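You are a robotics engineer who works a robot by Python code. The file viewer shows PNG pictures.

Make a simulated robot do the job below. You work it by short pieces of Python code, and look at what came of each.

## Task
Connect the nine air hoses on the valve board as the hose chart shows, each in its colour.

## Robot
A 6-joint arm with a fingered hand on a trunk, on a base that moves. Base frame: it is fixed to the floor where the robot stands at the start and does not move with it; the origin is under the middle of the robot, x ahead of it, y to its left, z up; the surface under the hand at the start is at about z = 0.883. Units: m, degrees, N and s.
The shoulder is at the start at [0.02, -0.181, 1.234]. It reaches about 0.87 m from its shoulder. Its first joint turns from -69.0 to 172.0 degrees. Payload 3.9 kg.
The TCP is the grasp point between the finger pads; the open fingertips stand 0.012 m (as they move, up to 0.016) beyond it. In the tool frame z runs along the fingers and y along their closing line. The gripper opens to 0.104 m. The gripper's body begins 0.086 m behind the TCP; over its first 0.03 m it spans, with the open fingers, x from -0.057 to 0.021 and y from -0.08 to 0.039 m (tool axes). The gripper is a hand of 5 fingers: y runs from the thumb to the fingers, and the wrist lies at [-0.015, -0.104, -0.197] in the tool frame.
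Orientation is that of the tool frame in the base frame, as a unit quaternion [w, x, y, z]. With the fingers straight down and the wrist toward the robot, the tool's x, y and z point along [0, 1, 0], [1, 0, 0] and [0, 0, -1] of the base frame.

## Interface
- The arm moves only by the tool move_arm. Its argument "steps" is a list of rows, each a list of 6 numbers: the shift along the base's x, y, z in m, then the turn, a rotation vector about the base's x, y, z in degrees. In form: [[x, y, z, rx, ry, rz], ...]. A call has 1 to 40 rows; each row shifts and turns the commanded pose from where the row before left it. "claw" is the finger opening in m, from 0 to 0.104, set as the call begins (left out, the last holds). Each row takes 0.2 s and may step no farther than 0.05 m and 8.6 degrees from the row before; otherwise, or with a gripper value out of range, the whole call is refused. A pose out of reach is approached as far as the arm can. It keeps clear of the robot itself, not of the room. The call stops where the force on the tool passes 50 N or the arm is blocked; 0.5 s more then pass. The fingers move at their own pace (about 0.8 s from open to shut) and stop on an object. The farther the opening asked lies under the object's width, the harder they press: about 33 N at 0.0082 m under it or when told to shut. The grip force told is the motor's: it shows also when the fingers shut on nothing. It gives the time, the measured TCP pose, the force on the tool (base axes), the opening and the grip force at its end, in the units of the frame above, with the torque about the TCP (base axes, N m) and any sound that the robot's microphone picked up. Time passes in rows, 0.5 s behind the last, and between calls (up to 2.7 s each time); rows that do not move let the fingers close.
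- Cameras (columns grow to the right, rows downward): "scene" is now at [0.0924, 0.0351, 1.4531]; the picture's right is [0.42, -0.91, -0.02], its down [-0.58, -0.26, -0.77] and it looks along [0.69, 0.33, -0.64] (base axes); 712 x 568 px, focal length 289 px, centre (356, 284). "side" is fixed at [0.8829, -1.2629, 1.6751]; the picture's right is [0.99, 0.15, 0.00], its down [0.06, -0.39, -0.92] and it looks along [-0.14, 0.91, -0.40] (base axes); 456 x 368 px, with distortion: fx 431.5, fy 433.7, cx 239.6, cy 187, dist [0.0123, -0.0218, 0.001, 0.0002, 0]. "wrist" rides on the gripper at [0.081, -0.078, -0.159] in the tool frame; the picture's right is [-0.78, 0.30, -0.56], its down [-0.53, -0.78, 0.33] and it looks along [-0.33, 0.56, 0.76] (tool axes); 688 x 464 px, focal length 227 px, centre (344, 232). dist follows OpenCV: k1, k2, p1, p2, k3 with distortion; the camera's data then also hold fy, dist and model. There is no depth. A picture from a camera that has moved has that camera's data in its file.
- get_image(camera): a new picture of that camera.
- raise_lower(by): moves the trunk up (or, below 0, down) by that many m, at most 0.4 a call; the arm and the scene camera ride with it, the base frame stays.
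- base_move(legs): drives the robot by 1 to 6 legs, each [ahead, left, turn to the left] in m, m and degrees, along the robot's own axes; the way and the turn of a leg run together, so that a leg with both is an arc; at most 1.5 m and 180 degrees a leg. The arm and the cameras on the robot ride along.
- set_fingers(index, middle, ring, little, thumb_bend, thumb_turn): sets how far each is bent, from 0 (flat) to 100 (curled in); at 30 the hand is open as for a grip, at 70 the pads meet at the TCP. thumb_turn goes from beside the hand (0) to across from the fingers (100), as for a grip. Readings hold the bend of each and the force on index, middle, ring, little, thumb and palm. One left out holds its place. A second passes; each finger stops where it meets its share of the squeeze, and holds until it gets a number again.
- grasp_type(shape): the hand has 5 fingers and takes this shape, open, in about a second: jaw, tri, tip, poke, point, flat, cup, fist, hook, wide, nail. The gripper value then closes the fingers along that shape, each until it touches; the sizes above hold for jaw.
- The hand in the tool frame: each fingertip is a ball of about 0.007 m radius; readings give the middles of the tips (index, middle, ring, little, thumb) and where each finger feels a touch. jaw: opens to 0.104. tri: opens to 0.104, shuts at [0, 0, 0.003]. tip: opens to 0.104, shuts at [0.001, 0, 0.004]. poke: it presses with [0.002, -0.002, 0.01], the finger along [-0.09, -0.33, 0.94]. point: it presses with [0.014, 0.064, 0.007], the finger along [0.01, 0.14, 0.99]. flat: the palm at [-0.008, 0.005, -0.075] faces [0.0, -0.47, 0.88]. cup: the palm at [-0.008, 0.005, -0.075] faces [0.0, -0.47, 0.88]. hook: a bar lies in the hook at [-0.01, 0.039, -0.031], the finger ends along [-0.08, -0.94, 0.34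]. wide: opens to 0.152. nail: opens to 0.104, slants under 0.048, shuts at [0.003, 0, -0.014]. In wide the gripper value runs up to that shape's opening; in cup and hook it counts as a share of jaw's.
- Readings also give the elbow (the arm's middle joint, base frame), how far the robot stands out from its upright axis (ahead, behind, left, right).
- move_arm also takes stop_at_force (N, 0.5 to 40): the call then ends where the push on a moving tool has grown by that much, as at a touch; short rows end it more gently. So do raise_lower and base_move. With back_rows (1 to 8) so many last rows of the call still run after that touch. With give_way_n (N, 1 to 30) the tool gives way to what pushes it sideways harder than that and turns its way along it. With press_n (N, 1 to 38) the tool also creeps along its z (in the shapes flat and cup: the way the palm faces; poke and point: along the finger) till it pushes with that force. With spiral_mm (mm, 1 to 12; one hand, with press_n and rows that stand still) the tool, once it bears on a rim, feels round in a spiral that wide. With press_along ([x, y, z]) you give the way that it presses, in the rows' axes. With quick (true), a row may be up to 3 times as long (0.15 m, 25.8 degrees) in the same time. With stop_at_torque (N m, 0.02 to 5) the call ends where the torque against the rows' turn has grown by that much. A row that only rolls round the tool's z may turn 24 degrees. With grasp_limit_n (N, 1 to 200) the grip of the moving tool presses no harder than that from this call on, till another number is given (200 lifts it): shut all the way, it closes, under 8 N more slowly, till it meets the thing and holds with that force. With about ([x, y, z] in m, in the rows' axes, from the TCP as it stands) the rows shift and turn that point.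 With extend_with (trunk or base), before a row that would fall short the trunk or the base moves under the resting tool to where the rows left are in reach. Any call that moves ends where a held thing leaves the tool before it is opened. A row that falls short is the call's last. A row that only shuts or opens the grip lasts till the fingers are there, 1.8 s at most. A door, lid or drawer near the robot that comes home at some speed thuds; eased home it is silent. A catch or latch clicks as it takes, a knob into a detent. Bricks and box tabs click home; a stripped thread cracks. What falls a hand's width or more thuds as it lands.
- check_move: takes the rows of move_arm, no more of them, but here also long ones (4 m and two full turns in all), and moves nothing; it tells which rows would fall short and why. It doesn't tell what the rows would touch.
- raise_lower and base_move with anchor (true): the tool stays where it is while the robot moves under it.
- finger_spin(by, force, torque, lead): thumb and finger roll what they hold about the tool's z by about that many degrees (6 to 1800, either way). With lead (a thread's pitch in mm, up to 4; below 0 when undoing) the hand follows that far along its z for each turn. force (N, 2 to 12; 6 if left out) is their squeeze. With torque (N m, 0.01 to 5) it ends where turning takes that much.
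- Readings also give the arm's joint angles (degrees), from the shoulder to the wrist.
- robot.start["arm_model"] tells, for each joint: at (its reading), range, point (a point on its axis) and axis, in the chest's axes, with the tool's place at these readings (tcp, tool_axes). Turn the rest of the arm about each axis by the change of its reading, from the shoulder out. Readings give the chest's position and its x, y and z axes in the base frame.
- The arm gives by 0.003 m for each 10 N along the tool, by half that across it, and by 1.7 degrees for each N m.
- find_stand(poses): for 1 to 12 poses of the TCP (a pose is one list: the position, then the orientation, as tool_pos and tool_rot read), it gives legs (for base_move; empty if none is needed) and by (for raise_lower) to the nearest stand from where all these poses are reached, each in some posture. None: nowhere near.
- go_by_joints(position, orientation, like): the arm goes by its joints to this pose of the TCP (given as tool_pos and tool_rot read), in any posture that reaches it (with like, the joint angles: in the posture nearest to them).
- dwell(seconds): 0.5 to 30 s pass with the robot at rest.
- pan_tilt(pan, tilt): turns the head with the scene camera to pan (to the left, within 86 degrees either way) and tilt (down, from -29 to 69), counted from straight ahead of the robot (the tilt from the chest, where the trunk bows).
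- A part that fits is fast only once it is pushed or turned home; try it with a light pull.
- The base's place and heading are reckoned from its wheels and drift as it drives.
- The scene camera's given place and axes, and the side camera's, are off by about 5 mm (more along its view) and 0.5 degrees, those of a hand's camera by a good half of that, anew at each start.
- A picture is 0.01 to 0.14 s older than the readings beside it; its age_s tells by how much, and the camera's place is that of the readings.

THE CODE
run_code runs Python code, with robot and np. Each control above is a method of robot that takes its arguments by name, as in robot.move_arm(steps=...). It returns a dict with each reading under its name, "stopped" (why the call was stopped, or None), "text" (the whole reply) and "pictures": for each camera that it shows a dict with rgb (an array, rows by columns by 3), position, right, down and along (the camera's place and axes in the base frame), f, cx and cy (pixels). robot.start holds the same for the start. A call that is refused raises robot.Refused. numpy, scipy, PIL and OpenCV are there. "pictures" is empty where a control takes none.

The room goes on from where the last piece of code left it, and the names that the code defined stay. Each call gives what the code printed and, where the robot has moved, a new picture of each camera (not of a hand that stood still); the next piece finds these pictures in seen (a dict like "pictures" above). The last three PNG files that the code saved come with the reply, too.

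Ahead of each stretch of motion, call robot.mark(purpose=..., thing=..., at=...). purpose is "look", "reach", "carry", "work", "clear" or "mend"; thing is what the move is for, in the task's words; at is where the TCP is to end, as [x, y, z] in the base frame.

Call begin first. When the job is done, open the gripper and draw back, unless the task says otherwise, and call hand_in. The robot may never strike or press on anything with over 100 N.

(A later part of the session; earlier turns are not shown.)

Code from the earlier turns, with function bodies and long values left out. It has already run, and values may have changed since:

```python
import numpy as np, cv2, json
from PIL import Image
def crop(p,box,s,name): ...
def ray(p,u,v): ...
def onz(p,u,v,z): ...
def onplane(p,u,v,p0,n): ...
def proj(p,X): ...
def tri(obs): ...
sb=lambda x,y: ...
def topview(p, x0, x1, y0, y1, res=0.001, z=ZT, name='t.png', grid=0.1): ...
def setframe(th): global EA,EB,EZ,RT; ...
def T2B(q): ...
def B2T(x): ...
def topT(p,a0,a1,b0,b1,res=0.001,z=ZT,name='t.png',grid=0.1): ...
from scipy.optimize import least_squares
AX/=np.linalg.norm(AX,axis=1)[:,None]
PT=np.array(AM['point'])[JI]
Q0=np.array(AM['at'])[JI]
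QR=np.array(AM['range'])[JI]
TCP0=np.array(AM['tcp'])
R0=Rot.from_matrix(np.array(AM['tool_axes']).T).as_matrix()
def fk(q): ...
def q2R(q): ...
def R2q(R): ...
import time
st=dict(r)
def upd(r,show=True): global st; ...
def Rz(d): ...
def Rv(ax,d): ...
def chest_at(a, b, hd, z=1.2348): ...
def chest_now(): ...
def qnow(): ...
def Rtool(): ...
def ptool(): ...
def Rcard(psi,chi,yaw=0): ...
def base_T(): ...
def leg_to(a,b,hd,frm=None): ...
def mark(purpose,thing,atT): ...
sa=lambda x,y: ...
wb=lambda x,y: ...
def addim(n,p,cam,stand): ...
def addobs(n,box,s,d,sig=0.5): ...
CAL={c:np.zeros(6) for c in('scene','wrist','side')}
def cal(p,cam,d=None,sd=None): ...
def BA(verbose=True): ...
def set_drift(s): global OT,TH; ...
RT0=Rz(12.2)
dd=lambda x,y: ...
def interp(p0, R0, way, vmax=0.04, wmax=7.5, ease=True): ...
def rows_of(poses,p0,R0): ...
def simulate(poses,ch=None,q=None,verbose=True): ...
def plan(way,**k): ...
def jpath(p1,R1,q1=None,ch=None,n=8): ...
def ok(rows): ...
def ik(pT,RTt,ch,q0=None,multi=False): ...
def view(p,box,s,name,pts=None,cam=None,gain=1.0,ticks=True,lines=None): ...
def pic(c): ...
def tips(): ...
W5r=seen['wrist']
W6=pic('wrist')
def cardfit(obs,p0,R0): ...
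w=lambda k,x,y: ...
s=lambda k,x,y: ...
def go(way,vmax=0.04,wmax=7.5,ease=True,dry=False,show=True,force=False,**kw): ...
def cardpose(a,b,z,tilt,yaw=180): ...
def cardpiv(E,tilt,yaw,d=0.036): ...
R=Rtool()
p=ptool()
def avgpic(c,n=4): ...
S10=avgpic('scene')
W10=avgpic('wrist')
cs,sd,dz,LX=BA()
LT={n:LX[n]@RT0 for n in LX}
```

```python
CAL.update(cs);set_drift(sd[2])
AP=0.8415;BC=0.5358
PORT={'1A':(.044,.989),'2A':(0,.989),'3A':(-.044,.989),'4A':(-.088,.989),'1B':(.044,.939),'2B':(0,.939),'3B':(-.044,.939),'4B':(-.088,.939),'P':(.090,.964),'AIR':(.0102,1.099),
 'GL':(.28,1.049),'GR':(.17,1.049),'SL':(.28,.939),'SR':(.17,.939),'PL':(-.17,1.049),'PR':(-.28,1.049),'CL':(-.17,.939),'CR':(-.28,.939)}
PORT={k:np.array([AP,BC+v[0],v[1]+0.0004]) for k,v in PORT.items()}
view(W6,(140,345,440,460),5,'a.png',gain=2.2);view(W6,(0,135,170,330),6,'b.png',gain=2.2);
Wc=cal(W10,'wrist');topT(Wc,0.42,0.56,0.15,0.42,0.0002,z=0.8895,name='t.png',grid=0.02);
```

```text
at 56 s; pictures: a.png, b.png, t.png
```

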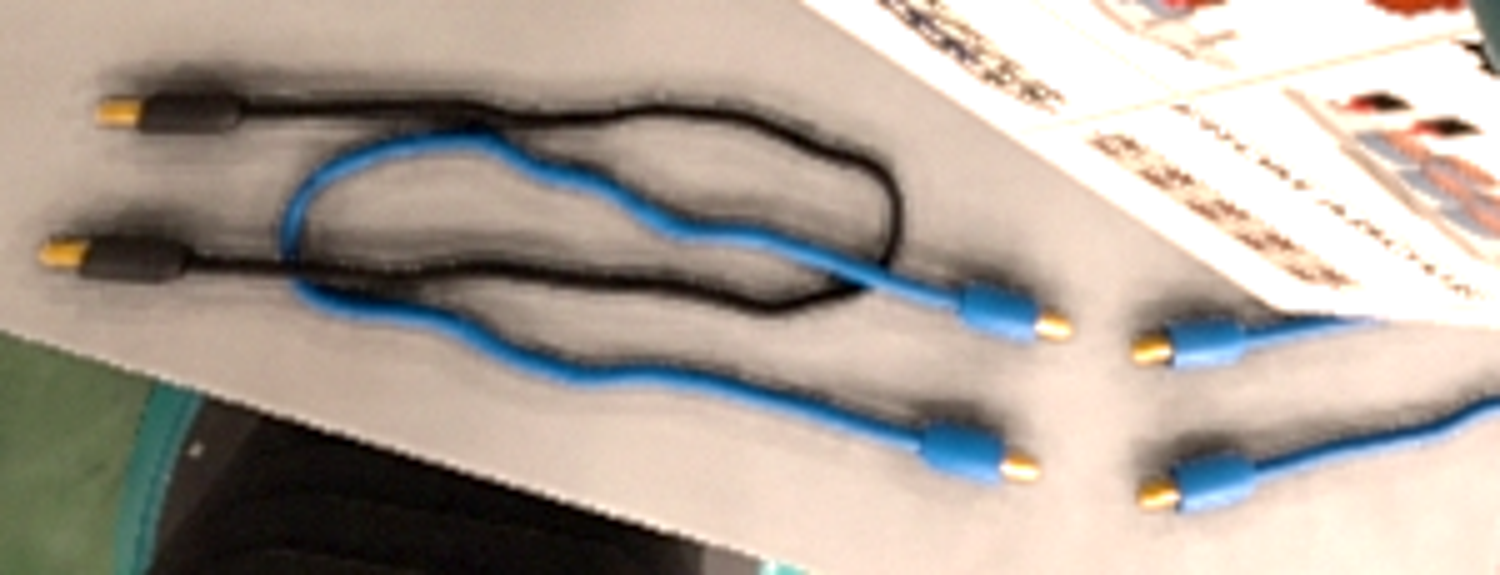

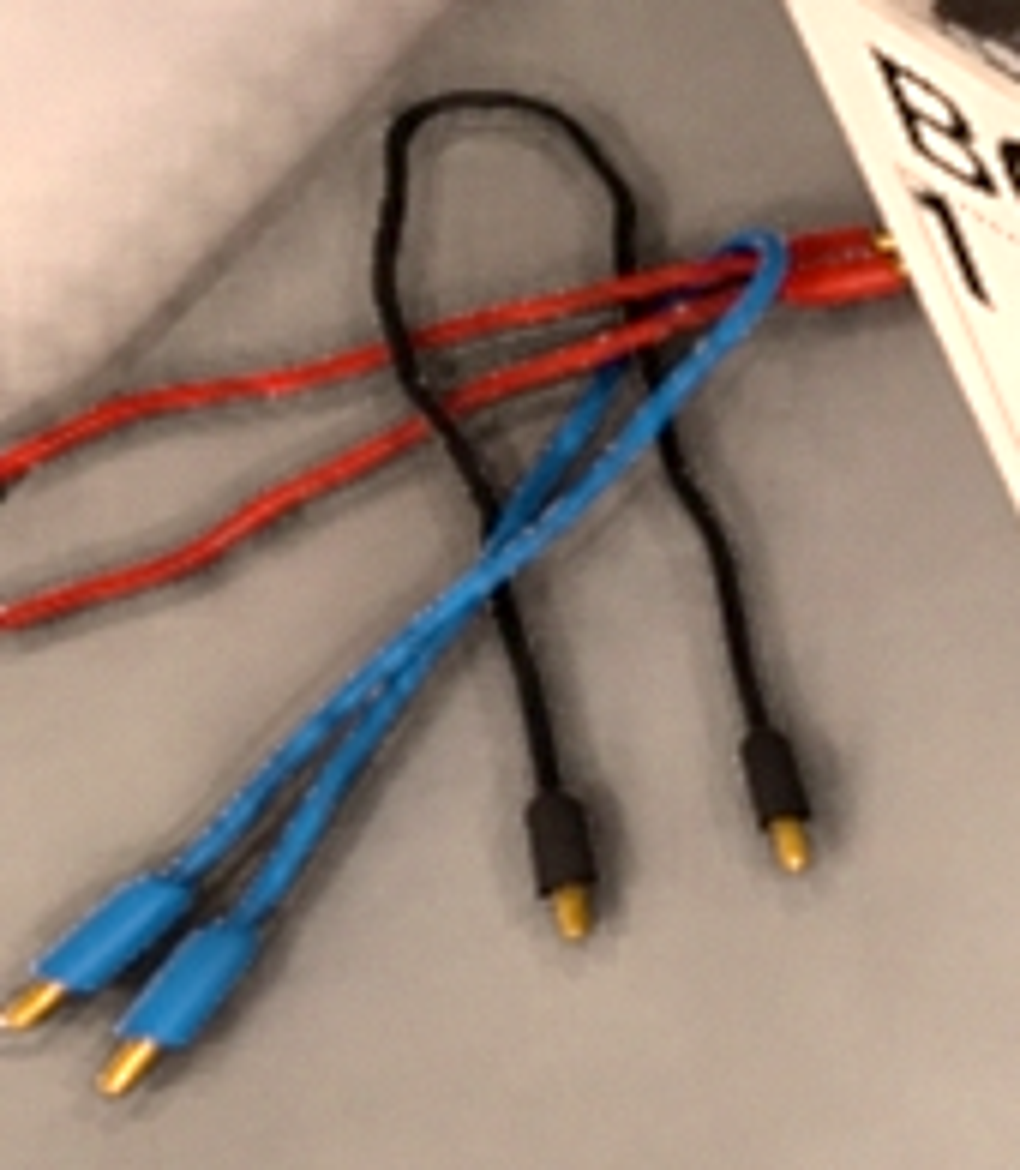

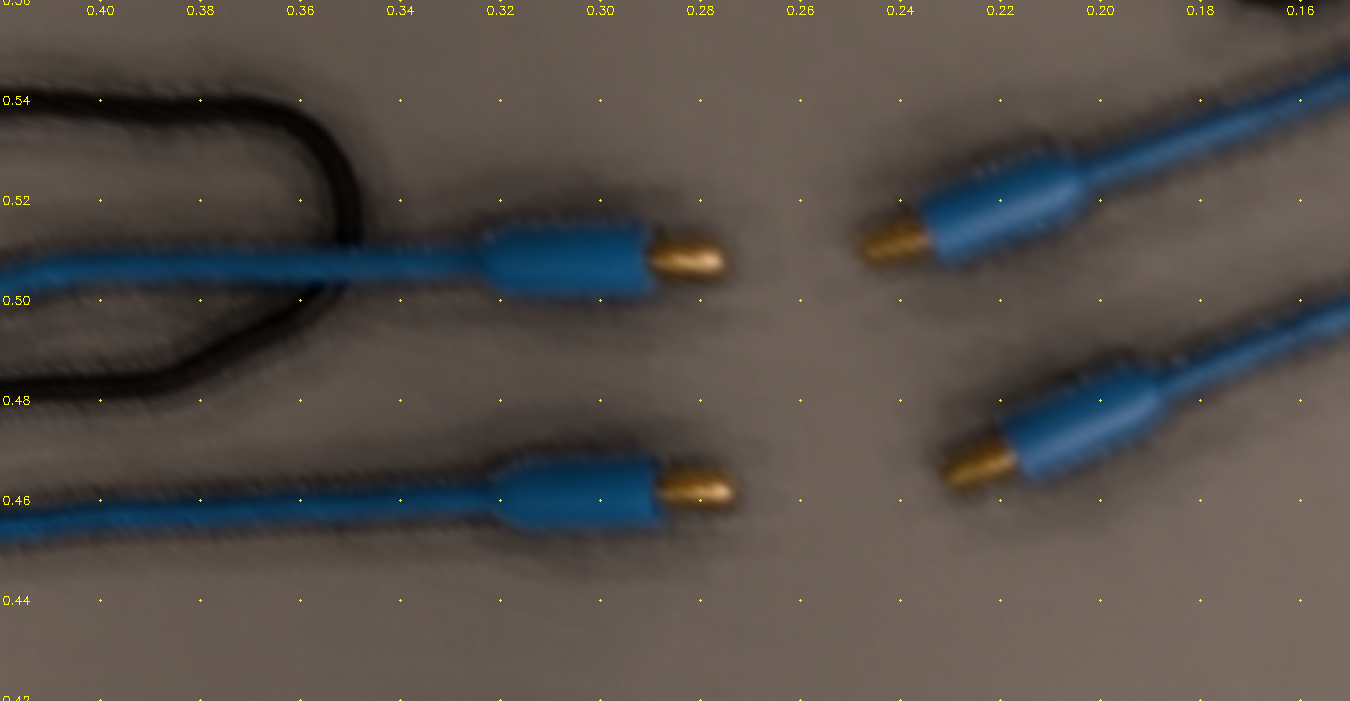

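```python
# fast FK/IK
def _rv(ax,a):
    K=np.array([[0,-ax[2],ax[1]],[ax[2],0,-ax[0]],[-ax[1],ax[0],0]]);return np.eye(3)+np.sin(a)*K+(1-np.cos(a))*K@K
def fkj(q):
    R=np.eye(3);t=np.zeros(3);pts=[];axs=[]
    for i in range(6):
        pts.append(R@PT[i]+t);axs.append(R@AX[i])
        Ri=_rv(AX[i],np.radians(q[i]-Q0[i]));t=t+R@(PT[i]-Ri@PT[i]);R=R@Ri
    return R@TCP0+t,R@R0,np.array(pts),np.array(axs)
def rvec(M):
    v=np.array([M[2,1]-M[1,2],M[0,2]-M[2,0],M[1,0]-M[0,1]])/2;s=np.linalg.norm(v);c=(np.trace(M)-1)/2
    return v*(np.arctan2(s,c)/s) if s>1e-8 else v
def ikf(pT,Rt,ch,q0,it=40):
    cp,C=ch;p=C.T@(np.array(pT)-cp);R=C.T@Rt;q=np.array(q0,float);q[2]=max(q[2],20);lo=QR[:,0].copy();lo[2]=11
    for _ in range(it):
        a,b,pts,axs=fkj(q);e=np.r_[(p-a)*5,rvec(R@b.T)];n=np.linalg.norm(e)
        if n<2e-4: break
        J=np.vstack([np.cross(axs,a-pts).T*5,axs.T])
        dq=np.degrees(np.linalg.solve(J.T@J+np.eye(6)*(0.002+0.1*n*n),J.T@e));m=np.abs(dq).max()
        q=np.clip(q+dq*min(1,25/m),lo,QR[:,1])
    return q,n,pts@C.T+cp
SEEDS=[np.array([45,15,70,j4,j5,j6]) for j4,j5 in((0,-60),(90,-60),(-90,-60),(0,60),(90,60),(-90,60)) for j6 in(-110,0,110)]
def ikall(p,R,ch):
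    out=[]
    for s in SEEDS:
        q,e,pts=ikf(p,R,ch,s)
        if e<2e-3 and not any(np.abs(q-o[0]).max()<3 for o in out): out.append((q,pts))
    return out
def ik(pT,Rt,ch,q0=None,multi=False): return ikf(pT,Rt,ch,q0)
def margin(q): 
    m=np.minimum(q-QR[:,0],QR[:,1]-q);m[2]=min(q[2]-20,144-q[2]);return min(m.min(),abs(q[4])-10)
def Rplug(yaw,theta=25,roll=0,pitch=0):
    s,c=np.sin(np.radians(theta)),np.cos(np.radians(theta))
    R=np.stack([[c,0,s],[0,-1,0],[s,0,-c]],1)
    return Rz(yaw)@Rv([0,1,0],-pitch)@Rv([1,0,0],roll)@R
for stand in [(0.1,0.6,10),(0.1,0.7,15),(0.1,0.65,30),(0.1,0.75,30),(0.1,0.6,45),(0.1,0.55,20)]:
    ch=chest_at(*stand,1.33);o=[]
    for k in ('CR','PR','CL','4B','1B','AIR','SR','SL','GL'):
        q,e,pts=ikf(PORT[k]-[0.016,0,0],Rplug(0),ch,[60,10,60,-30,-70,-60]);o.append('%s:%s'%(k,int(margin(q)) if e<2e-3 else 'x'))
        if k=='4B': q4=q.round(),pts[2]
    print(stand,' '.join(o),q4)
    for nm,p,yaw in[('midblk',[0.44,0.6,0.89],95),('midblue',[0.5,0.305,0.89],-90),('rblue',[0.48,0.2,0.89],112),('toward',[0.62,0.55,0.89],180)]:
        print('    ',nm,[(q.round().astype(int).tolist(),int(margin(q))) for q,pts in ikall(p,Rplug(yaw),ch)])
```

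```text
(0.1, 0.6, 10) CR:9 PR:28 CL:9 4B:-3 1B:x AIR:4 SR:x SL:x GL:x (array([ 60.,  -6.,  17., -49., -70., 129.]), array([0.4327, 0.5096, 1.1787]))
     midblk [([-19, 7, 123, -157, 61, -165], 6)]
     midblue []
     rblue [([-40, 89, 88, 158, -31, -60], 6), ([-62, 91, 87, 17, 31, 77], 4), ([-35, 70, 75, -36, 42, 113], 30)]
     toward [([48, 3, 46, 44, -106, -67], 8), ([52, 11, 23, -135, 97, 94], 2)]
(0.1, 0.7, 15) CR:6 PR:28 CL:20 4B:20 1B:5 AIR:20 SR:x SL:x GL:x (array([ 47.,   8.,  41., -37., -73., 116.]), array([0.4215, 0.5516, 1.12  ]))
     midblk [([-29, 8, 135, 18, -61, 23], 9), ([-29, 47, 124, -146, 41, -135], 17)]
     midblue []
     rblue [([-36, 69, 52, -24, 59, 99], 29)]
     toward [([41, 19, 54, 57, -111, -68], 4), ([45, 26, 29, -127, 103, 90], 8)]
(0.1, 0.65, 30) CR:38 PR:25 CL:31 4B:28 1B:25 AIR:10 SR:x SL:x GL:x (array([ 34.,  20.,  60., -26., -86., 119.]), array([0.4268, 0.4982, 1.0805]))
     midblk [([-39, 6, 137, 4, -52, 38], 7)]
     midblue []
     rblue []
     toward [([22, 36, 76, 78, -101, -53], 13), ([25, 38, 49, -105, 98, 103], 16)]
(0.1, 0.75, 30) CR:24 PR:37 CL:39 4B:32 1B:28 AIR:9 SR:21 SL:x GL:8 (array([ 28.,  32.,  63., -15., -82., 117.]), array([0.4214, 0.5251, 1.0874]))
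     midblk []
     midblue [([-25, 68, 95, 70, -108, -137], 6), ([-19, 70, 71, -115, 105, 20], 9)]
     rblue [([-48, 62, 29, -5, 75, 86], 8)]
     toward [([18, 47, 68, 88, -101, -63], 14), ([22, 47, 40, -99, 101, 92], 14)]
(0.1, 0.6, 45) CR:23 PR:x CL:22 4B:17 1B:18 AIR:x SR:5 SL:x GL:x (array([ 18.,  35.,  75., -10., -97., 131.]), array([0.4491, 0.4234, 1.077 ]))
     midblk [([-45, 2, 137, -10, -47, 55], 7)]
     midblue []
     rblue []
     toward [([-2, 58, 87, 102, -77, -47], 38), ([2, 53, 61, -80, 83, 110], 32)]
(0.1, 0.55, 20) CR:29 PR:24 CL:24 4B:13 1B:x AIR:12 SR:x SL:x GL:x (array([ 51.,  -1.,  34., -45., -79., 127.]), array([0.4306, 0.4843, 1.1362]))
     midblk []
     midblue []
     rblue []
     toward [([39, 9, 62, 52, -106, -56], 8), ([42, 17, 39, -127, 98, 104], 17)]
at 56 s; pictures: none, as the robot has not moved
```

```python
BOW=np.eye(3)
def bodyclear(pts,ch,p,R):
    cp,C=ch;P=[pts[2]+(pts[4]-pts[2])*s for s in np.linspace(0,1,5)]+[p+R@np.array([0.081,-0.078,-0.159]),(p+pts[4])/2]
    L=(np.array(P)-cp)@C;L[:,0]-=0.02
    dx=np.maximum(np.abs(L[:,0])-0.12,0);dy=np.maximum(np.abs(L[:,1])-0.105,0);dz=np.maximum(L[:,2]+0.19,0)
    d=np.hypot(np.maximum(np.hypot(dx,dy)-0.06,0),dz)
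    dx=np.maximum(np.abs(L[:,0]+0.02)-0.1,0);dy=np.maximum(np.abs(L[:,1])-0.11,0)
    return min(d.min(),np.hypot(dx,dy).min())
def score(q,pts,ch,p,R):
    s=min(margin(q),(bodyclear(pts,ch,p,R)-0.065)*500,(1.035-0.075-pts[[2,4],1].max())*500)
    if pts[2,0]>0.33: s=min(s,(pts[2,2]-0.98)*500)
    return s
def Rrev(yaw,theta=40,roll=0,pitch=0):
    s,c=np.sin(np.radians(theta)),np.cos(np.radians(theta))
    R=np.stack([[-c,0,-s],[0,1,0],[s,0,-c]],1)
    return Rz(yaw)@Rv([0,1,0],-pitch)@Rv([1,0,0],roll)@R
def best_stands(items,A=(0.0,0.05,0.1),B=np.arange(0.4,0.76,0.05),H=np.arange(-10,61,10),Zs=(1.33,),top=6,w=None):
    out=[]
    for z in Zs:
     for a in A:
      for b in B:
        for h in H:
            ch=chest_at(a,b,h,z);sc=[];qs=[]
            for p,R,seed in items:
                q,e,pts=ikf(p,R,ch,seed,25)
                s=score(q,pts,ch,np.array(p),R) if e<2e-3 else -50-e
                sc.append(s);qs.append(q)
                if s<-10: break
            out.append((min(sc),(a,round(b,3),h,z),np.round(sc),qs))
    out.sort(key=lambda t:-t[0])
    for o in out[:top]: print(round(o[0],1),tuple(float(v) for v in o[1]),o[2],[q.round().astype(int).tolist() for q in o[3]])
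    return out
SP=[35,20,60,-25,-80,118];SG=[-20,10,120,0,-55,30]
t0=time.time()
o=best_stands([([0.44,0.605,0.893],Rplug(96),SG),(PORT['3B']-[0.016,0,0],Rplug(0),SP),(PORT['CL']-[0.016,0,0],Rplug(0),SP),([0.485,0.61,0.893],Rplug(98),SG)],Zs=(1.25,1.33))
print(time.time()-t0)
ch=chest_now();print([(q.round(),score(q,pts,ch,np.array([0.44,0.605,0.893]),Rplug(96))) for q,pts in ikall([0.44,0.605,0.893],Rplug(96),ch)])
```

```text
12.9 (0.05, 0.7, 30.0, 1.33) [13. 16. 16. 18.] [[-44, 34, 131, 7, -42, 63], [45, 20, 36, -29, -75, 121], [41, 32, 36, -19, -68, 115], [-36, 38, 126, 16, -43, 59]]
12.9 (0.0, 0.55, 60.0, 1.33) [15. 20. 34. 13.] [[-51, 40, 128, -19, -48, 110], [32, 41, 40, -9, -84, 134], [7, 56, 54, 14, -81, 137], [-53, 56, 121, -18, -43, 126]]
11.9 (0.05, 0.65, 40.0, 1.33) [12. 29. 34. 16.] [[-48, 29, 132, -5, -43, 74], [35, 27, 49, -22, -84, 124], [24, 41, 54, -7, -79, 122], [-42, 38, 128, 2, -42, 76]]
11.7 (0.05, 0.55, 60.0, 1.33) [12. 18. 15. 15.] [[-50, 20, 132, -21, -49, 92], [15, 44, 65, 0, -97, 140], [-20, 68, 77, 32, -84, 157], [-51, 38, 128, -18, -48, 106]]
11.5 (0.05, 0.6, 50.0, 1.33) [12. 24. 29. 16.] [[-50, 24, 132, -14, -45, 83], [26, 35, 58, -12, -91, 131], [6, 52, 66, 8, -86, 135], [-47, 38, 128, -10, -44, 92]]
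11.4 (0.05, 0.65, 30.0, 1.33) [12. 11. 18. 17.] [[-33, 14, 132, 8, -55, 43], [49, 15, 31, -34, -75, 125], [41, 27, 38, -23, -71, 117], [-25, 20, 127, 15, -56, 44]]
3.707108974456787
[]
at 56 s; pictures: none, as the robot has not moved
```

```python
mark('reach','black hose, first plug',[0.44,0.605,0.893])
r=upd(robot.grasp_type(shape='tip'));print(r['fingertips'],r['bend'])
stand=(0.05,0.65,40);zc=st['chest position'][2];ch1=chest_at(*stand,zc)
for d in ([0,0,0],[0.0,0,0.05],[0.02,0,0.07],[0.04,0,0.09]):
    p=np.array([0.44,0.605,0.893])+d;q,e,pts=ikf(p,Rplug(96),ch1,SG);print(d,q.round(),round(e,4),score(q,pts,ch1,p,Rplug(96)))
```

```text
t 57.1 stop None T [0.4823 0.094  1.1825] F [ 0.4413  0.6207 -0.1   ] M [ 0.0013 -0.0412  0.04  ] gap 0.1014 gf 0.0 ff [0.1, 0.0, 0.0, 0.1, 0.0, 0.0] q [41.7, -5.2, 0.0, 109.5, 9.0, -107.4, 14.6]
[[-0.0004, 0.0556, 0.0028], [-0.0085, -0.0042, -0.046], [-0.0254, -0.0076, -0.0533], [-0.0359, -0.0094, -0.0578], [0.0008, -0.0587, 0.0019]] [31.0, 92.0, 93.0, 94.0, 30.0, 98.0]
[0, 0, 0] [-47.  27. 130.  -4. -42.  71.] 0.0 13.75162227531004
[0.0, 0, 0.05] [-53.  41. 138.  -9. -46.  88.] 0.0001 6.028175946528705
[0.02, 0, 0.07] [-58.  62. 137. -17. -46. 115.] 0.024 6.935552079303989
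[0.04, 0, 0.09] [-49.  53. 140.  -4. -50.  97.] 0.1508 3.827411730614557
at 57 s; pictures: scene, wrist, side
```

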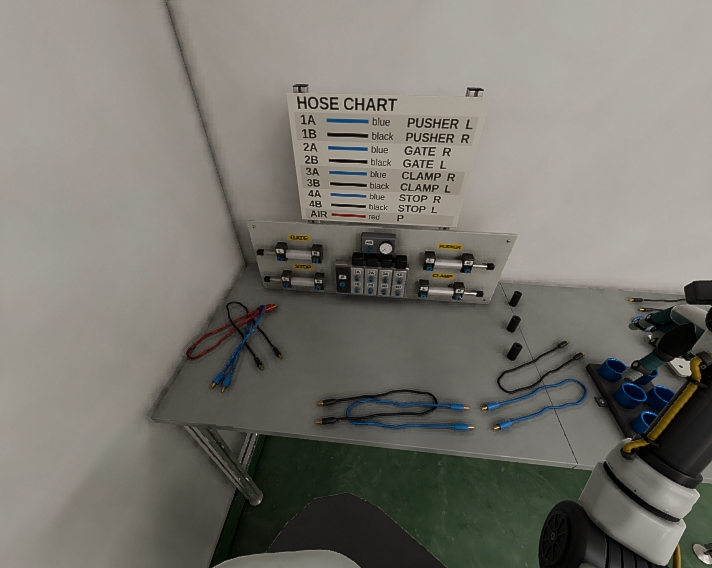

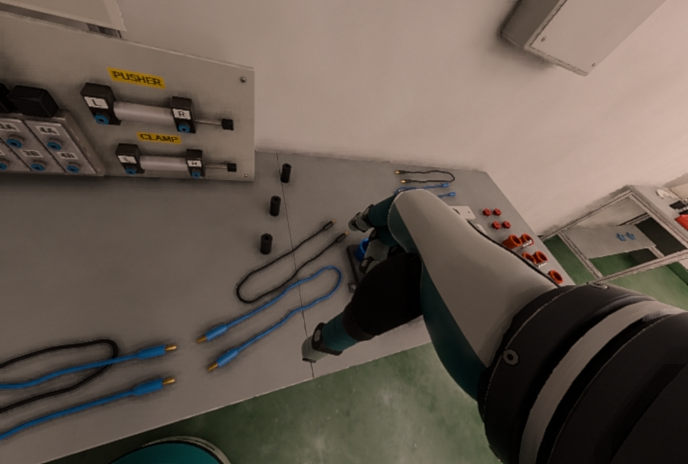

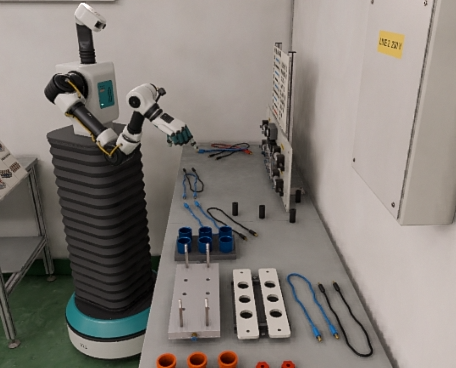

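```python
g=np.array([0.44,0.605,0.893])
o=best_stands([(g,Rplug(96),SG),(g+[0,0,0.08],Rplug(96),SG),(g+[0.08,-0.1,0.25],Rplug(60),[30,10,110,0,-70,60]),(g+[0.12,-0.2,0.5],Rplug(30,pitch=30),[70,10,90,0,-70,90])],A=(-0.05,0.0,0.05,0.1),B=np.arange(0.25,0.7,0.05),H=np.arange(10,71,10),Zs=(1.345,),top=12)
print()
o=best_stands([(PORT[k]-[0.016,0,0],Rplug(0),SP) for k in ('3B','CL')]+[([0.6,0.55,0.893],Rplug(90),SG),([0.6,0.55,0.97],Rplug(90),SG)],A=(0.05,0.1),B=np.arange(0.45,0.76,0.05),H=np.arange(10,61,10),Zs=(1.345,),top=8)
```

```text
-1.2 (-0.05, 0.65, 20.0, 1.345) [-1.  6. 10.  4.] [[-6, 8, 112, 18, -64, 25], [-2, 11, 124, 19, -78, 31], [20, 25, 127, 9, -105, 65], [45, 46, 125, 17, -111, 100]]
-10.3 (0.1, 0.65, 30.0, 1.345) [-10.] [[-40, 4, 134, 5, -51, 35]]
-10.5 (0.0, 0.6, 30.0, 1.345) [-10.] [[-18, 5, 122, 7, -60, 35]]
-10.5 (0.0, 0.65, 20.0, 1.345) [-11.] [[-14, 5, 120, 15, -64, 24]]
-10.8 (0.1, 0.6, 50.0, 1.345) [-11.] [[-52, 5, 133, -16, -41, 66]]
-13.0 (0.0, 0.3, 70.0, 1.345) [-13.] [[-8, 4, 108, -22, -65, 78]]
-15.6 (0.1, 0.55, 60.0, 1.345) [-16.] [[-51, 0, 132, -25, -43, 75]]
-16.9 (-0.05, 0.5, 40.0, 1.345) [-17.] [[-8, 3, 112, -2, -61, 44]]
-17.7 (0.0, 0.4, 60.0, 1.345) [-18.] [[-16, 3, 116, -18, -61, 67]]
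-18.8 (0.05, 0.4, 70.0, 1.345) [-19.] [[-28, 2, 123, -26, -60, 80]]
-20.2 (0.1, 0.5, 70.0, 1.345) [-20.] [[-50, -1, 131, -32, -47, 87]]
-23.5 (-0.05, 0.3, 60.0, 1.345) [-24.] [[4, 1, 97, -19, -61, 66]]

22.0 (0.1, 0.75, 20.0, 1.345) [26. 22. 31. 23.] [[40, 13, 46, -32, -75, 117], [38, 26, 42, -22, -66, 111], [-21, 43, 111, 35, -41, 45], [-32, 67, 121, 30, -34, 73]]
20.3 (0.1, 0.7, 20.0, 1.345) [23. 25. 31. 20.] [[42, 8, 43, -37, -76, 120], [38, 21, 45, -25, -70, 113], [-15, 31, 113, 28, -51, 40], [-16, 43, 124, 31, -57, 54]]
19.4 (0.05, 0.5, 50.0, 1.345) [19. 26. 32. 20.] [[41, 23, 39, -26, -87, 135], [22, 37, 58, -9, -89, 132], [-23, 34, 112, 2, -51, 82], [-28, 52, 124, 8, -58, 97]]
18.4 (0.1, 0.65, 20.0, 1.345) [18. 26. 27. 20.] [[45, 4, 38, -41, -77, 123], [39, 16, 46, -30, -73, 115], [-10, 18, 113, 20, -58, 35], [-8, 25, 124, 23, -70, 43]]
16.7 (0.1, 0.65, 30.0, 1.345) [31. 34. 28. 17.] [[35, 15, 54, -31, -84, 122], [26, 29, 60, -17, -81, 119], [-25, 35, 116, 17, -46, 60], [-32, 55, 127, 16, -47, 81]]
16.1 (0.1, 0.6, 30.0, 1.345) [27. 32. 28. 16.] [[39, 9, 48, -36, -85, 125], [29, 23, 59, -23, -83, 120], [-17, 21, 116, 12, -55, 50], [-16, 30, 128, 16, -66, 58]]
15.9 (0.1, 0.45, 50.0, 1.345) [19. 16. 19. 16.] [[36, 17, 51, -29, -96, 136], [18, 32, 71, -13, -99, 135], [-18, 16, 116, -7, -59, 70], [-16, 22, 128, -2, -73, 72]]
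13.7 (0.1, 0.55, 40.0, 1.345) [24. 24. 26. 14.] [[34, 16, 55, -31, -91, 129], [20, 30, 68, -15, -91, 127], [-23, 24, 118, 4, -53, 65], [-24, 36, 130, 8, -64, 75]]
at 57 s; pictures: none, as the robot has not moved
```

```python
def remap(p,R,ch_from,ch_to):
    M=ch_to[1]@ch_from[1].T;return M@(np.array(p)-ch_from[0])+ch_to[0],M@R
def check_q(qs,n=10):
    # check joint-space path from now through the joint vectors qs
    cp,C=chest_now();q=qnow();poses=[]
    pa,Ra,_,_=fkj(q);off=ptool()-(C@pa+cp)
    for q1 in qs:
        for k in range(1,n+1):
            p,R,_,_=fkj(q+(np.array(q1)-q)*k/n);poses.append((C@p+cp+off,C@R))
        q=np.array(q1,float)
    return robot.check_move(steps=rows_of(poses,ptool(),Rtool()))['text'].split('\n')[0]
for q in [[-6,8,112,18,-64,25],[-18,5,122,7,-60,35],[-40,4,134,5,-51,35],[4,1,97,-19,-61,66],[-10,-5,110,0,-60,30],[10,-10,100,0,-60,30]]:
    cp,C=chest_now();p,R,pts,_=fkj(np.array(q,float))
    print(q,round(bodyclear(pts@C.T+cp,(cp,C),C@p+cp,C@R),3),check_q([[20,25,110,0,-70,30],q]))
```

```text
[-6, 8, 112, 18, -64, 25] 0.061 every row is in reach
[-18, 5, 122, 7, -60, 35] 0.044 every row is in reach
[-40, 4, 134, 5, -51, 35] 0.044 every row is in reach
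[4, 1, 97, -19, -61, 66] 0.021 every row is in reach
[-10, -5, 110, 0, -60, 30] 0.0 would fall short: row 19, 20 (row 19: the arm would meet the robot's body; short by 0.03 m and 3.0 degrees; the last pose is in reach with the trunk moved by -0.25 m; with extend_with the robot looks for a place from which the rows are in reach)
[10, -10, 100, 0, -60, 30] 0.0 every row is in reach
at 57 s; pictures: scene, wrist, side
```

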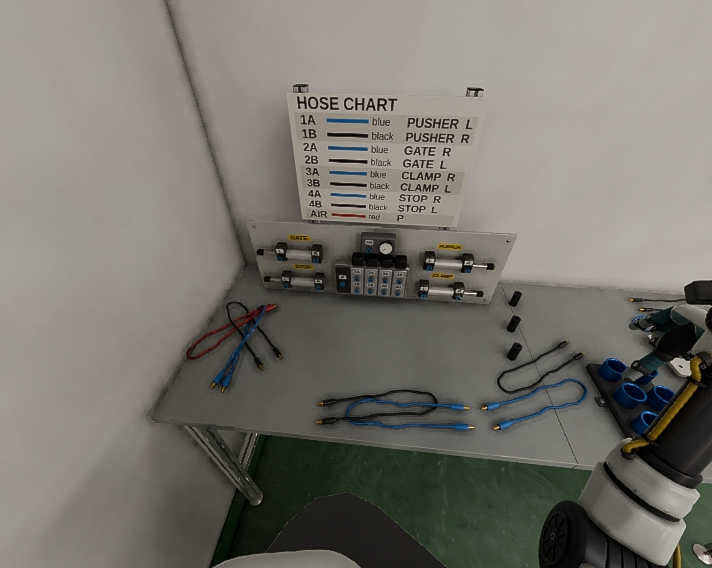

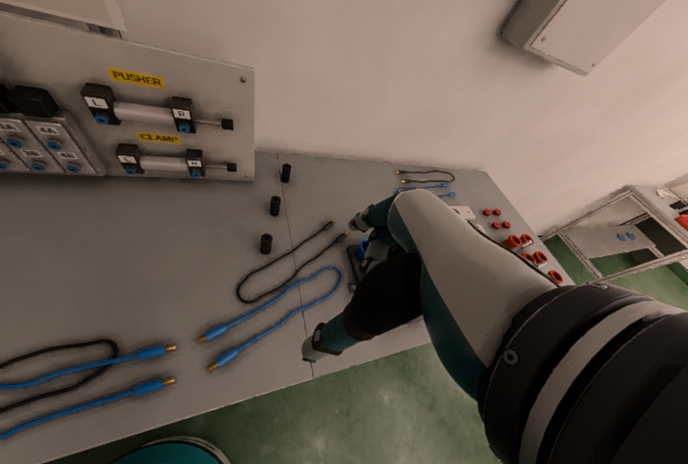

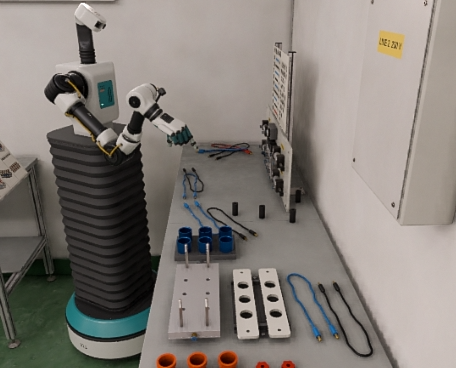

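```python
def score(q,pts,ch,p,R):
    s=min(margin(q),(bodyclear(pts,ch,p,R)-0.025)*600,(1.035-0.075-pts[[2,4],1].max())*500)
    if pts[2,0]>0.33: s=min(s,(pts[2,2]-0.98)*500)
    return s
o=best_stands([(g,Rplug(96),SG),(g+[0,0,0.08],Rplug(96),SG),(g+[0.12,-0.05,0.25],Rplug(50,pitch=15),[30,10,110,0,-70,60]),(g+[0.15,-0.1,0.6],Rplug(30,pitch=50),[70,10,90,0,-70,90])],A=(-0.05,0.0,0.05,0.1),B=np.arange(0.3,0.76,0.05),H=np.arange(10,71,10),Zs=(1.345,),top=12)
```

```text
19.9 (-0.05, 0.75, 10.0, 1.345) [36. 25. 28. 20.] [[-2, 17, 108, 32, -64, 16], [1, 21, 119, 34, -75, 25], [24, 16, 116, 7, -87, 68], [62, 18, 110, 0, -95, 89]]
17.6 (-0.05, 0.75, 20.0, 1.345) [31. 19. 20. 18.] [[-16, 33, 113, 34, -51, 34], [-18, 47, 125, 36, -54, 50], [6, 47, 124, 19, -79, 96], [54, 42, 118, 12, -97, 104]]
14.4 (-0.05, 0.65, 20.0, 1.345) [23. 20. 23. 14.] [[-6, 8, 112, 18, -64, 25], [-2, 11, 124, 19, -78, 31], [21, 10, 120, -7, -92, 71], [62, 12, 114, -16, -101, 87]]
13.6 (-0.05, 0.7, 20.0, 1.345) [30. 19. 21. 14.] [[-10, 20, 114, 26, -59, 30], [-9, 28, 125, 29, -69, 39], [16, 26, 123, 6, -89, 81], [59, 26, 116, -3, -101, 94]]
13.5 (-0.05, 0.7, 10.0, 1.345) [14. 19. 20. 20.] [[0, 6, 108, 23, -68, 14], [4, 7, 119, 23, -81, 20], [26, 3, 114, -4, -89, 62], [64, 7, 109, -11, -95, 85]]
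11.8 (-0.05, 0.35, 60.0, 1.345) [14. 19. 12. 12.] [[-4, 6, 105, -14, -62, 67], [0, 7, 117, -11, -77, 64], [20, 18, 115, -26, -103, 99], [62, 18, 108, -49, -103, 93]]
11.2 (0.0, 0.75, 10.0, 1.345) [27. 16. 17. 11.] [[-11, 18, 117, 31, -63, 19], [-9, 24, 128, 33, -73, 29], [16, 19, 127, 8, -91, 71], [60, 20, 120, 2, -104, 91]]
9.8 (-0.05, 0.6, 30.0, 1.345) [29. 17. 19. 10.] [[-11, 11, 115, 11, -60, 37], [-8, 14, 127, 13, -75, 42], [16, 17, 125, -8, -95, 82], [61, 18, 118, -20, -105, 89]]
8.4 (-0.05, 0.45, 50.0, 1.345) [18. 20. 13.  8.] [[-10, 7, 112, -7, -60, 58], [-7, 9, 124, -4, -76, 57], [15, 20, 123, -19, -102, 94], [61, 19, 116, -39, -107, 89]]
7.7 (-0.05, 0.65, 30.0, 1.345) [27. 15. 15.  8.] [[-18, 23, 117, 18, -54, 44], [-17, 34, 129, 21, -64, 55], [6, 39, 129, 7, -90, 99], [57, 34, 122, -4, -107, 99]]
6.4 (-0.05, 0.3, 70.0, 1.345) [36. 28.  6.  8.] [[-5, 13, 104, -15, -64, 80], [-2, 17, 116, -10, -79, 78], [15, 31, 116, -18, -109, 112], [60, 28, 107, -47, -107, 98]]
6.0 (0.0, 0.65, 20.0, 1.345) [11. 12. 14.  6.] [[-14, 5, 120, 15, -64, 24], [-10, 7, 132, 15, -79, 29], [16, 6, 130, -10, -96, 69], [63, 10, 123, -19, -109, 83]]
at 57 s; pictures: none, as the robot has not moved
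```

```python
r=upd(robot.base_move(legs=[leg_to(-0.035,0.69,15)]));print(base_T())
upd(robot.pan_tilt(pan=-25,tilt=45),False)
S11=robot.get_image(camera='scene')['pictures']['scene']
Sc=cal(S11,'scene')
topT(Sc,0.40,0.60,0.5,0.75,0.0003,z=0.890,name='t.png',grid=0.02);
view(Sc,(200,150,520,330),5,'a.png',pts=list(PORT.values()));
```

```text
t 59.9 stop None T [0.5455 0.7145 1.1824] F [0.0423 0.1955 0.5   ] M [ 0.0272 -0.0161  0.    ] gap 0.1014 gf 0.0 ff [0.0, 0.0, 0.0, 0.0, 0.0, 0.2] q [41.7, -5.1, 0.0, 109.4, 9.1, -107.3, 14.7]
(np.float64(-0.03467251729250101), np.float64(0.6955461250357696), np.float64(16.688896069242457))
at 62 s; pictures: scene, wrist, side, t.png, a.png
```

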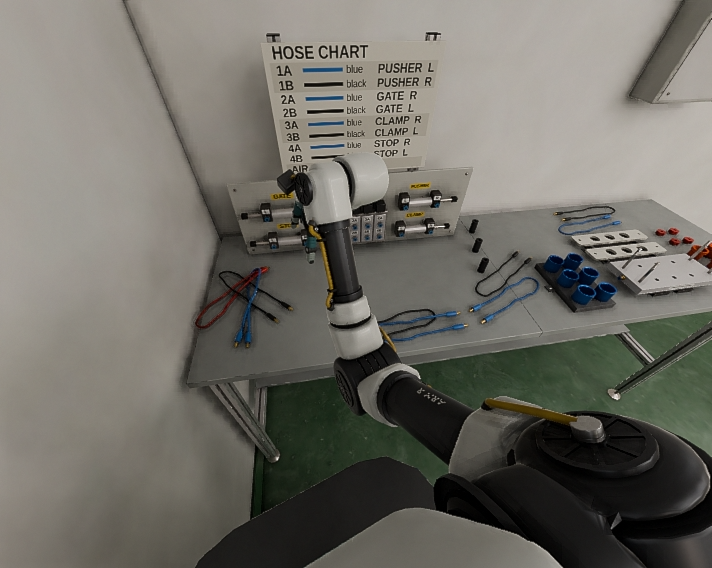

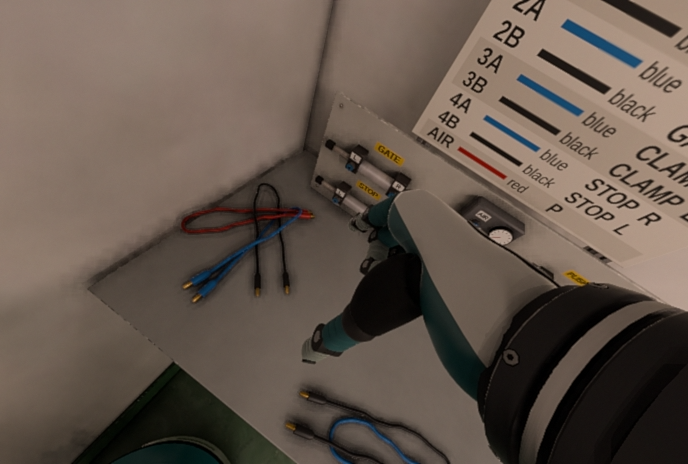

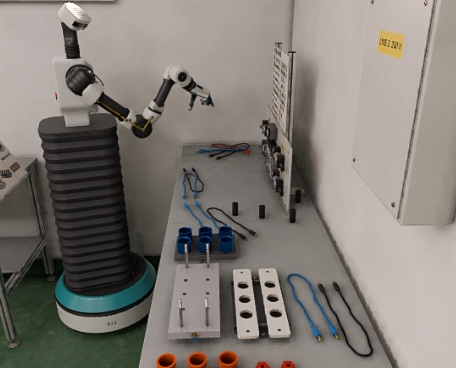

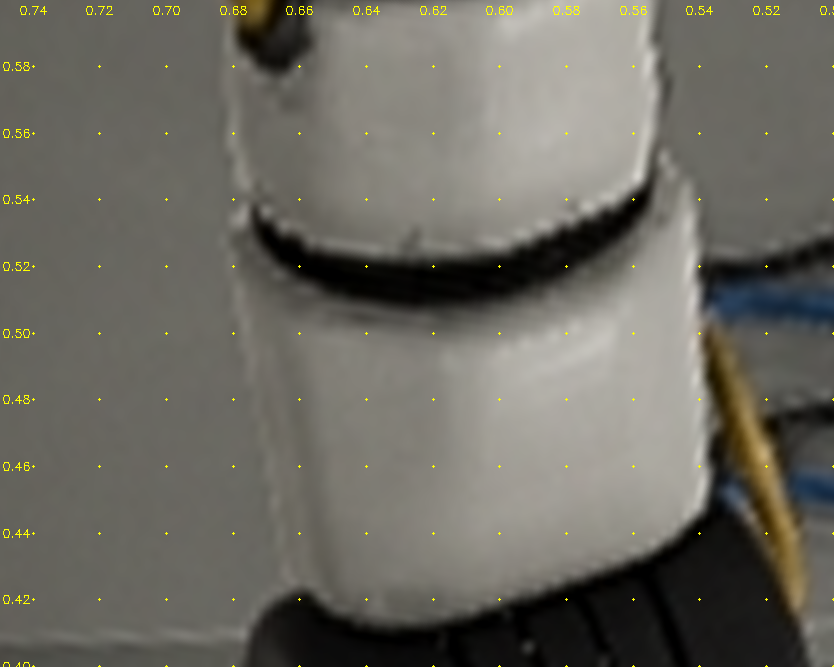

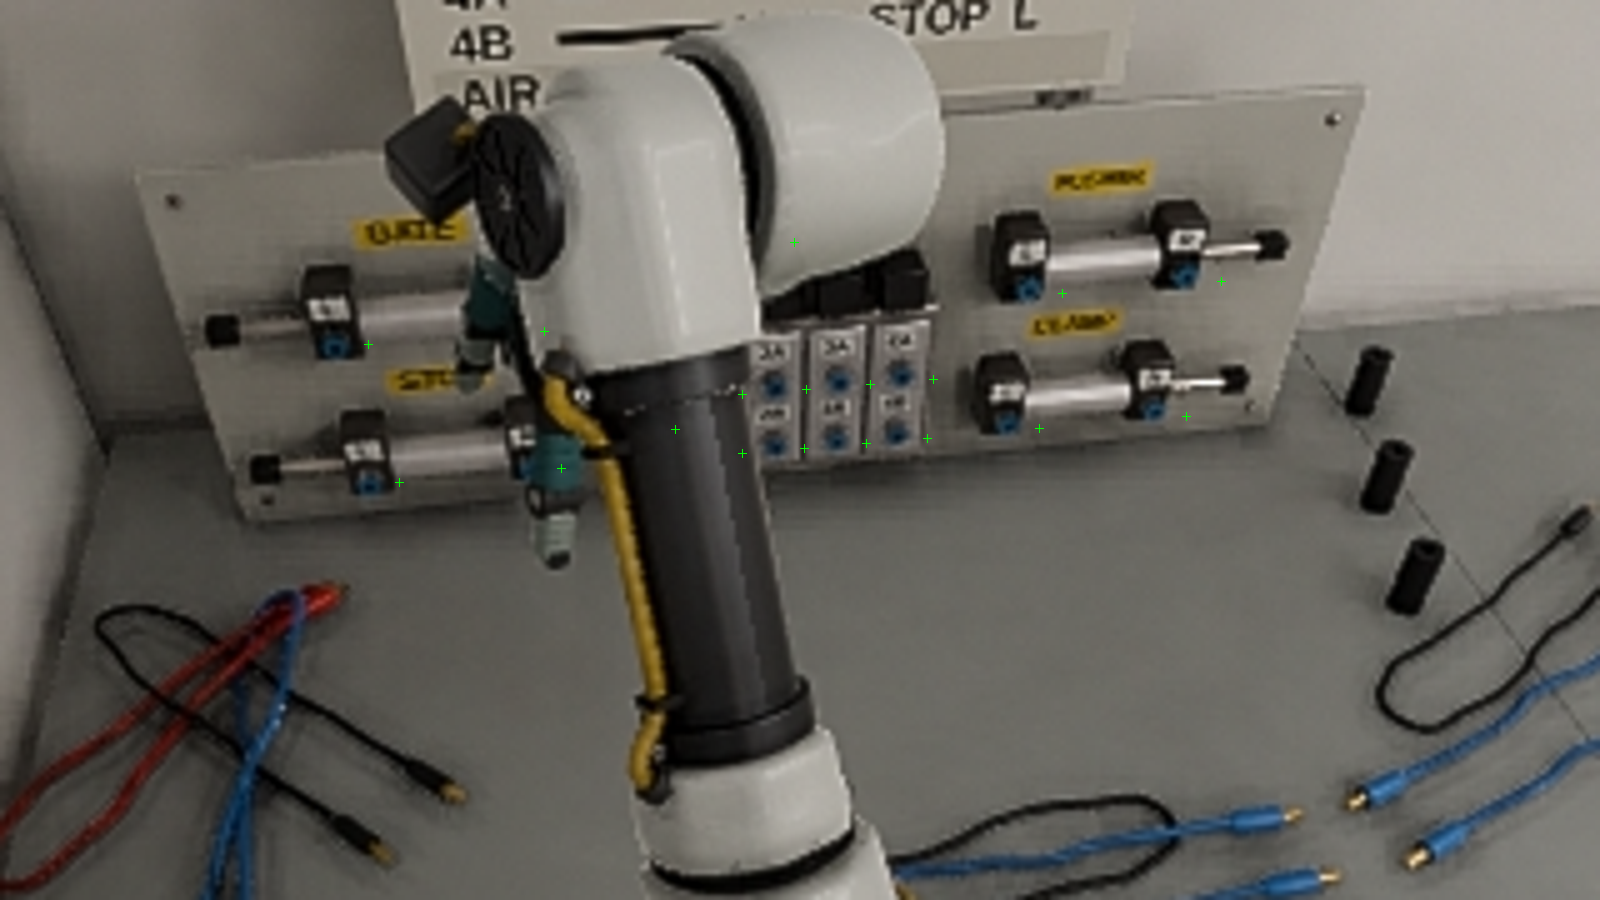

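```python
DR=np.array(sd[2]);DR2=DR.copy()
def rectA(p,a,b0,b1,z0,z1,res,img=None):
    bs=np.arange(b1,b0-1e-9,-res);zs=np.arange(z1,z0-1e-9,-res);Bq,Zq=np.meshgrid(bs,zs)
    Q=T2B(np.stack([np.full_like(Bq,a),Bq,Zq],-1));uv=(proj(p,Q)-0.5).astype(np.float32);uv[((Q-p['position'])@p['along'])<0.02]=-50
    return cv2.remap(p['rgb'] if img is None else img,uv[...,0],uv[...,1],cv2.INTER_CUBIC)
def gray(p): return cv2.cvtColor(p['rgb'],cv2.COLOR_RGB2GRAY).astype(np.float32)
AB=0.887
set_drift(DR2);Sref=cal(S10,'scene');gref=gray(Sref)
Image.fromarray(rectA(Sref,AB,0.1,0.95,0.87,1.55,0.001)).save('t.png')
PATCH=[(b,z,0.04,0.03) for b in (0.715,0.40,0.56) for z in (1.21,1.29,1.37,1.42)]+[(0.66,1.475,0.05,0.03),(0.761,1.110,0.036,0.014),(0.311,1.110,0.036,0.014),(0.761,1.0,0.036,0.012),(0.311,1.0,0.036,0.012),(0.895,1.131,0.03,0.03),(0.156,1.131,0.03,0.03)]
RES=0.001
REFP=[rectA(Sref,AB,b-w,b+w,z-h,z+h,RES,gref) for b,z,w,h in PATCH]
def peak(M):
    i,j=np.unravel_index(M.argmax(),M.shape)
    if not(0<i<M.shape[0]-1 and 0<j<M.shape[1]-1): return i,j,-1
    f=lambda a,b,c:0.5*(a-c)/(a-2*b+c)
    return i+f(M[i-1,j],M[i,j],M[i+1,j]),j+f(M[i,j-1],M[i,j],M[i,j+1]),M[i,j]
def inview(p,X,m=6):
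    X=T2B(X)
    if (X-p['position'])@p['along']<0.03: return False
    u=proj(p,X);return m<u[0]<p['rgb'].shape[1]-m and m<u[1]<p['rgb'].shape[0]-m
def patch_obs(p,S=0.04,thr=0.8):
    g=gray(p);out=[]
    for k,((b,z,w,h),T) in enumerate(zip(PATCH,REFP)):
        if not all(inview(p,[AB,b+i*w,z+j*h],0) for i in(-1,1) for j in(-1,1)): continue
        I=rectA(p,AB,b-w-S,b+w+S,z-h-S,z+h+S,RES,g);i,j,s=peak(cv2.matchTemplate(I,T,cv2.TM_CCOEFF_NORMED))
        if s>thr: out.append(('patch%d'%k,np.array([AB,b,z]),proj(p,T2B([AB,b+S-j*RES,z+S-i*RES])),s))
    return out
def blue(p):
    a=p['rgb'].astype(np.float32);return np.clip(a[...,2]-a[...,0]+6,0,None)
rr=np.hypot(*np.meshgrid(np.arange(-28,29),np.arange(-28,29)))*0.0005
RING=cv2.GaussianBlur(((rr>0.0038)&(rr<0.0085)).astype(np.float32),(0,0),3)
USED=set()
def port_obs(p,S=0.008,thr=0.65):
    g=blue(p);out=[]
    for k,X in PORT.items():
        if k in USED or not inview(p,X): continue
        w=0.014+S;I=rectA(p,X[0],X[1]-w,X[1]+w,X[2]-w,X[2]+w,0.0005,g)
        if I.max()<15: continue
        i,j,s=peak(cv2.matchTemplate(I,RING,cv2.TM_CCOEFF_NORMED))
        if s>thr: out.append((k,X,proj(p,T2B([X[0],X[1]+S-j*0.0005,X[2]+S-i*0.0005])),s))
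    return out
def localize(pics,verbose=True,S0=0.05):
    global DR
    for it,(S,useports) in enumerate(((S0,False),(0.01,True),(0.006,True))):
        set_drift(DR);obs=[]
        for p in pics: obs+=[(p,)+o for o in patch_obs(p,S)+(port_obs(p,min(S,0.008)) if useports else [])]
        if len(obs)<3: 
            if it==0: continue
            print('too few',len(obs));return
        D0=DR.copy()
        def f(x):
            set_drift(x);return np.r_[np.ravel([proj(o[0],T2B(o[2]))-o[3] for o in obs])/0.3,(x-D0)/[.03,.03,.03]]
        o=least_squares(f,DR,loss='soft_l1',x_scale=0.01);DR=o.x
    set_drift(DR);res=o.fun[:-3].reshape(-1,2)*0.3
    if verbose: print('drift',(DR[:2]*1000).round(1),round(np.degrees(DR[2]),2),'n',len(obs),'rms',res.std().round(2),'base',np.round(base_T(),3))
    if verbose>1: print([(ob[1],r.round(1).tolist()) for ob,r in zip(obs,res)])
    return obs
W11=seen['wrist']
localize([Sc],2);localize([Sc,cal(W11,'wrist')],2);
topT(cal(W11,'wrist'),0.40,0.56,0.5,0.7,0.00025,z=0.890,name='a.png',grid=0.02);
```

```text
drift [-17.3  -2.1] -1.1 n 27 rms 0.16 base [-0.036  0.691 15.601]
[('patch0', [0.1, 0.1]), ('patch1', [0.1, 0.1]), ('patch2', [0.1, 0.1]), ('patch3', [0.1, 0.1]), ('patch4', [0.1, 0.0]), ('patch5', [0.1, 0.1]), ('patch6', [0.1, 0.1]), ('patch7', [0.1, 0.0]), ('patch9', [0.1, 0.1]), ('patch10', [0.1, 0.1]), ('patch11', [0.0, 0.1]), ('patch12', [0.1, 0.1]), ('patch14', [-0.0, 0.4]), ('patch17', [-0.3, 0.6]), ('patch18', [-0.1, 0.3]), ('2A', [-0.1, -0.3]), ('3A', [-0.2, -0.2]), ('4A', [-0.1, -0.2]), ('2B', [-0.2, -0.2]), ('3B', [-0.1, -0.2]), ('4B', [-0.2, -0.1]), ('GL', [-0.1, 0.0]), ('SL', [-0.2, -0.2]), ('PL', [-0.1, 0.0]), ('PR', [0.1, -0.0]), ('CL', [-0.0, -0.1]), ('CR', [0.1, -0.1])]
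drift [-18.5  -0.2] -1.19 n 36 rms 0.46 base [-0.036  0.693 15.506]
[('patch0', [0.3, 0.2]), ('patch1', [0.3, 0.1]), ('patch2', [0.4, 0.1]), ('patch3', [0.4, 0.1]), ('patch4', [0.3, 0.0]), ('patch5', [0.3, 0.1]), ('patch6', [0.3, 0.1]), ('patch7', [0.3, 0.0]), ('patch9', [0.3, 0.1]), ('patch10', [0.3, 0.1]), ('patch11', [0.3, 0.1]), ('patch12', [0.4, 0.1]), ('patch14', [0.1, 0.3]), ('patch17', [-0.1, 0.7]), ('patch18', [0.0, 0.2]), ('2A', [0.1, -0.3]), ('3A', [0.0, -0.2]), ('4A', [0.1, -0.3]), ('2B', [-0.0, -0.2]), ('3B', [0.1, -0.2]), ('4B', [-0.0, -0.2]), ('GL', [0.1, 0.1]), ('SL', [0.0, -0.1]), ('PL', [0.1, -0.0]), ('PR', [0.2, -0.1]), ('CL', [0.1, -0.1]), ('CR', [0.2, -0.2]), ('patch0', [-0.9, -0.8]), ('patch1', [-0.8, -1.5]), ('patch4', [0.8, -0.4]), ('patch8', [-0.1, -0.5]), ('patch9', [0.3, -1.2]), ('patch13', [-1.6, -0.6]), ('GL', [-1.3, -0.5]), ('GR', [-0.6, -0.5]), ('SL', [-0.9, -0.4])]
at 62 s; pictures: t.png, a.png
```

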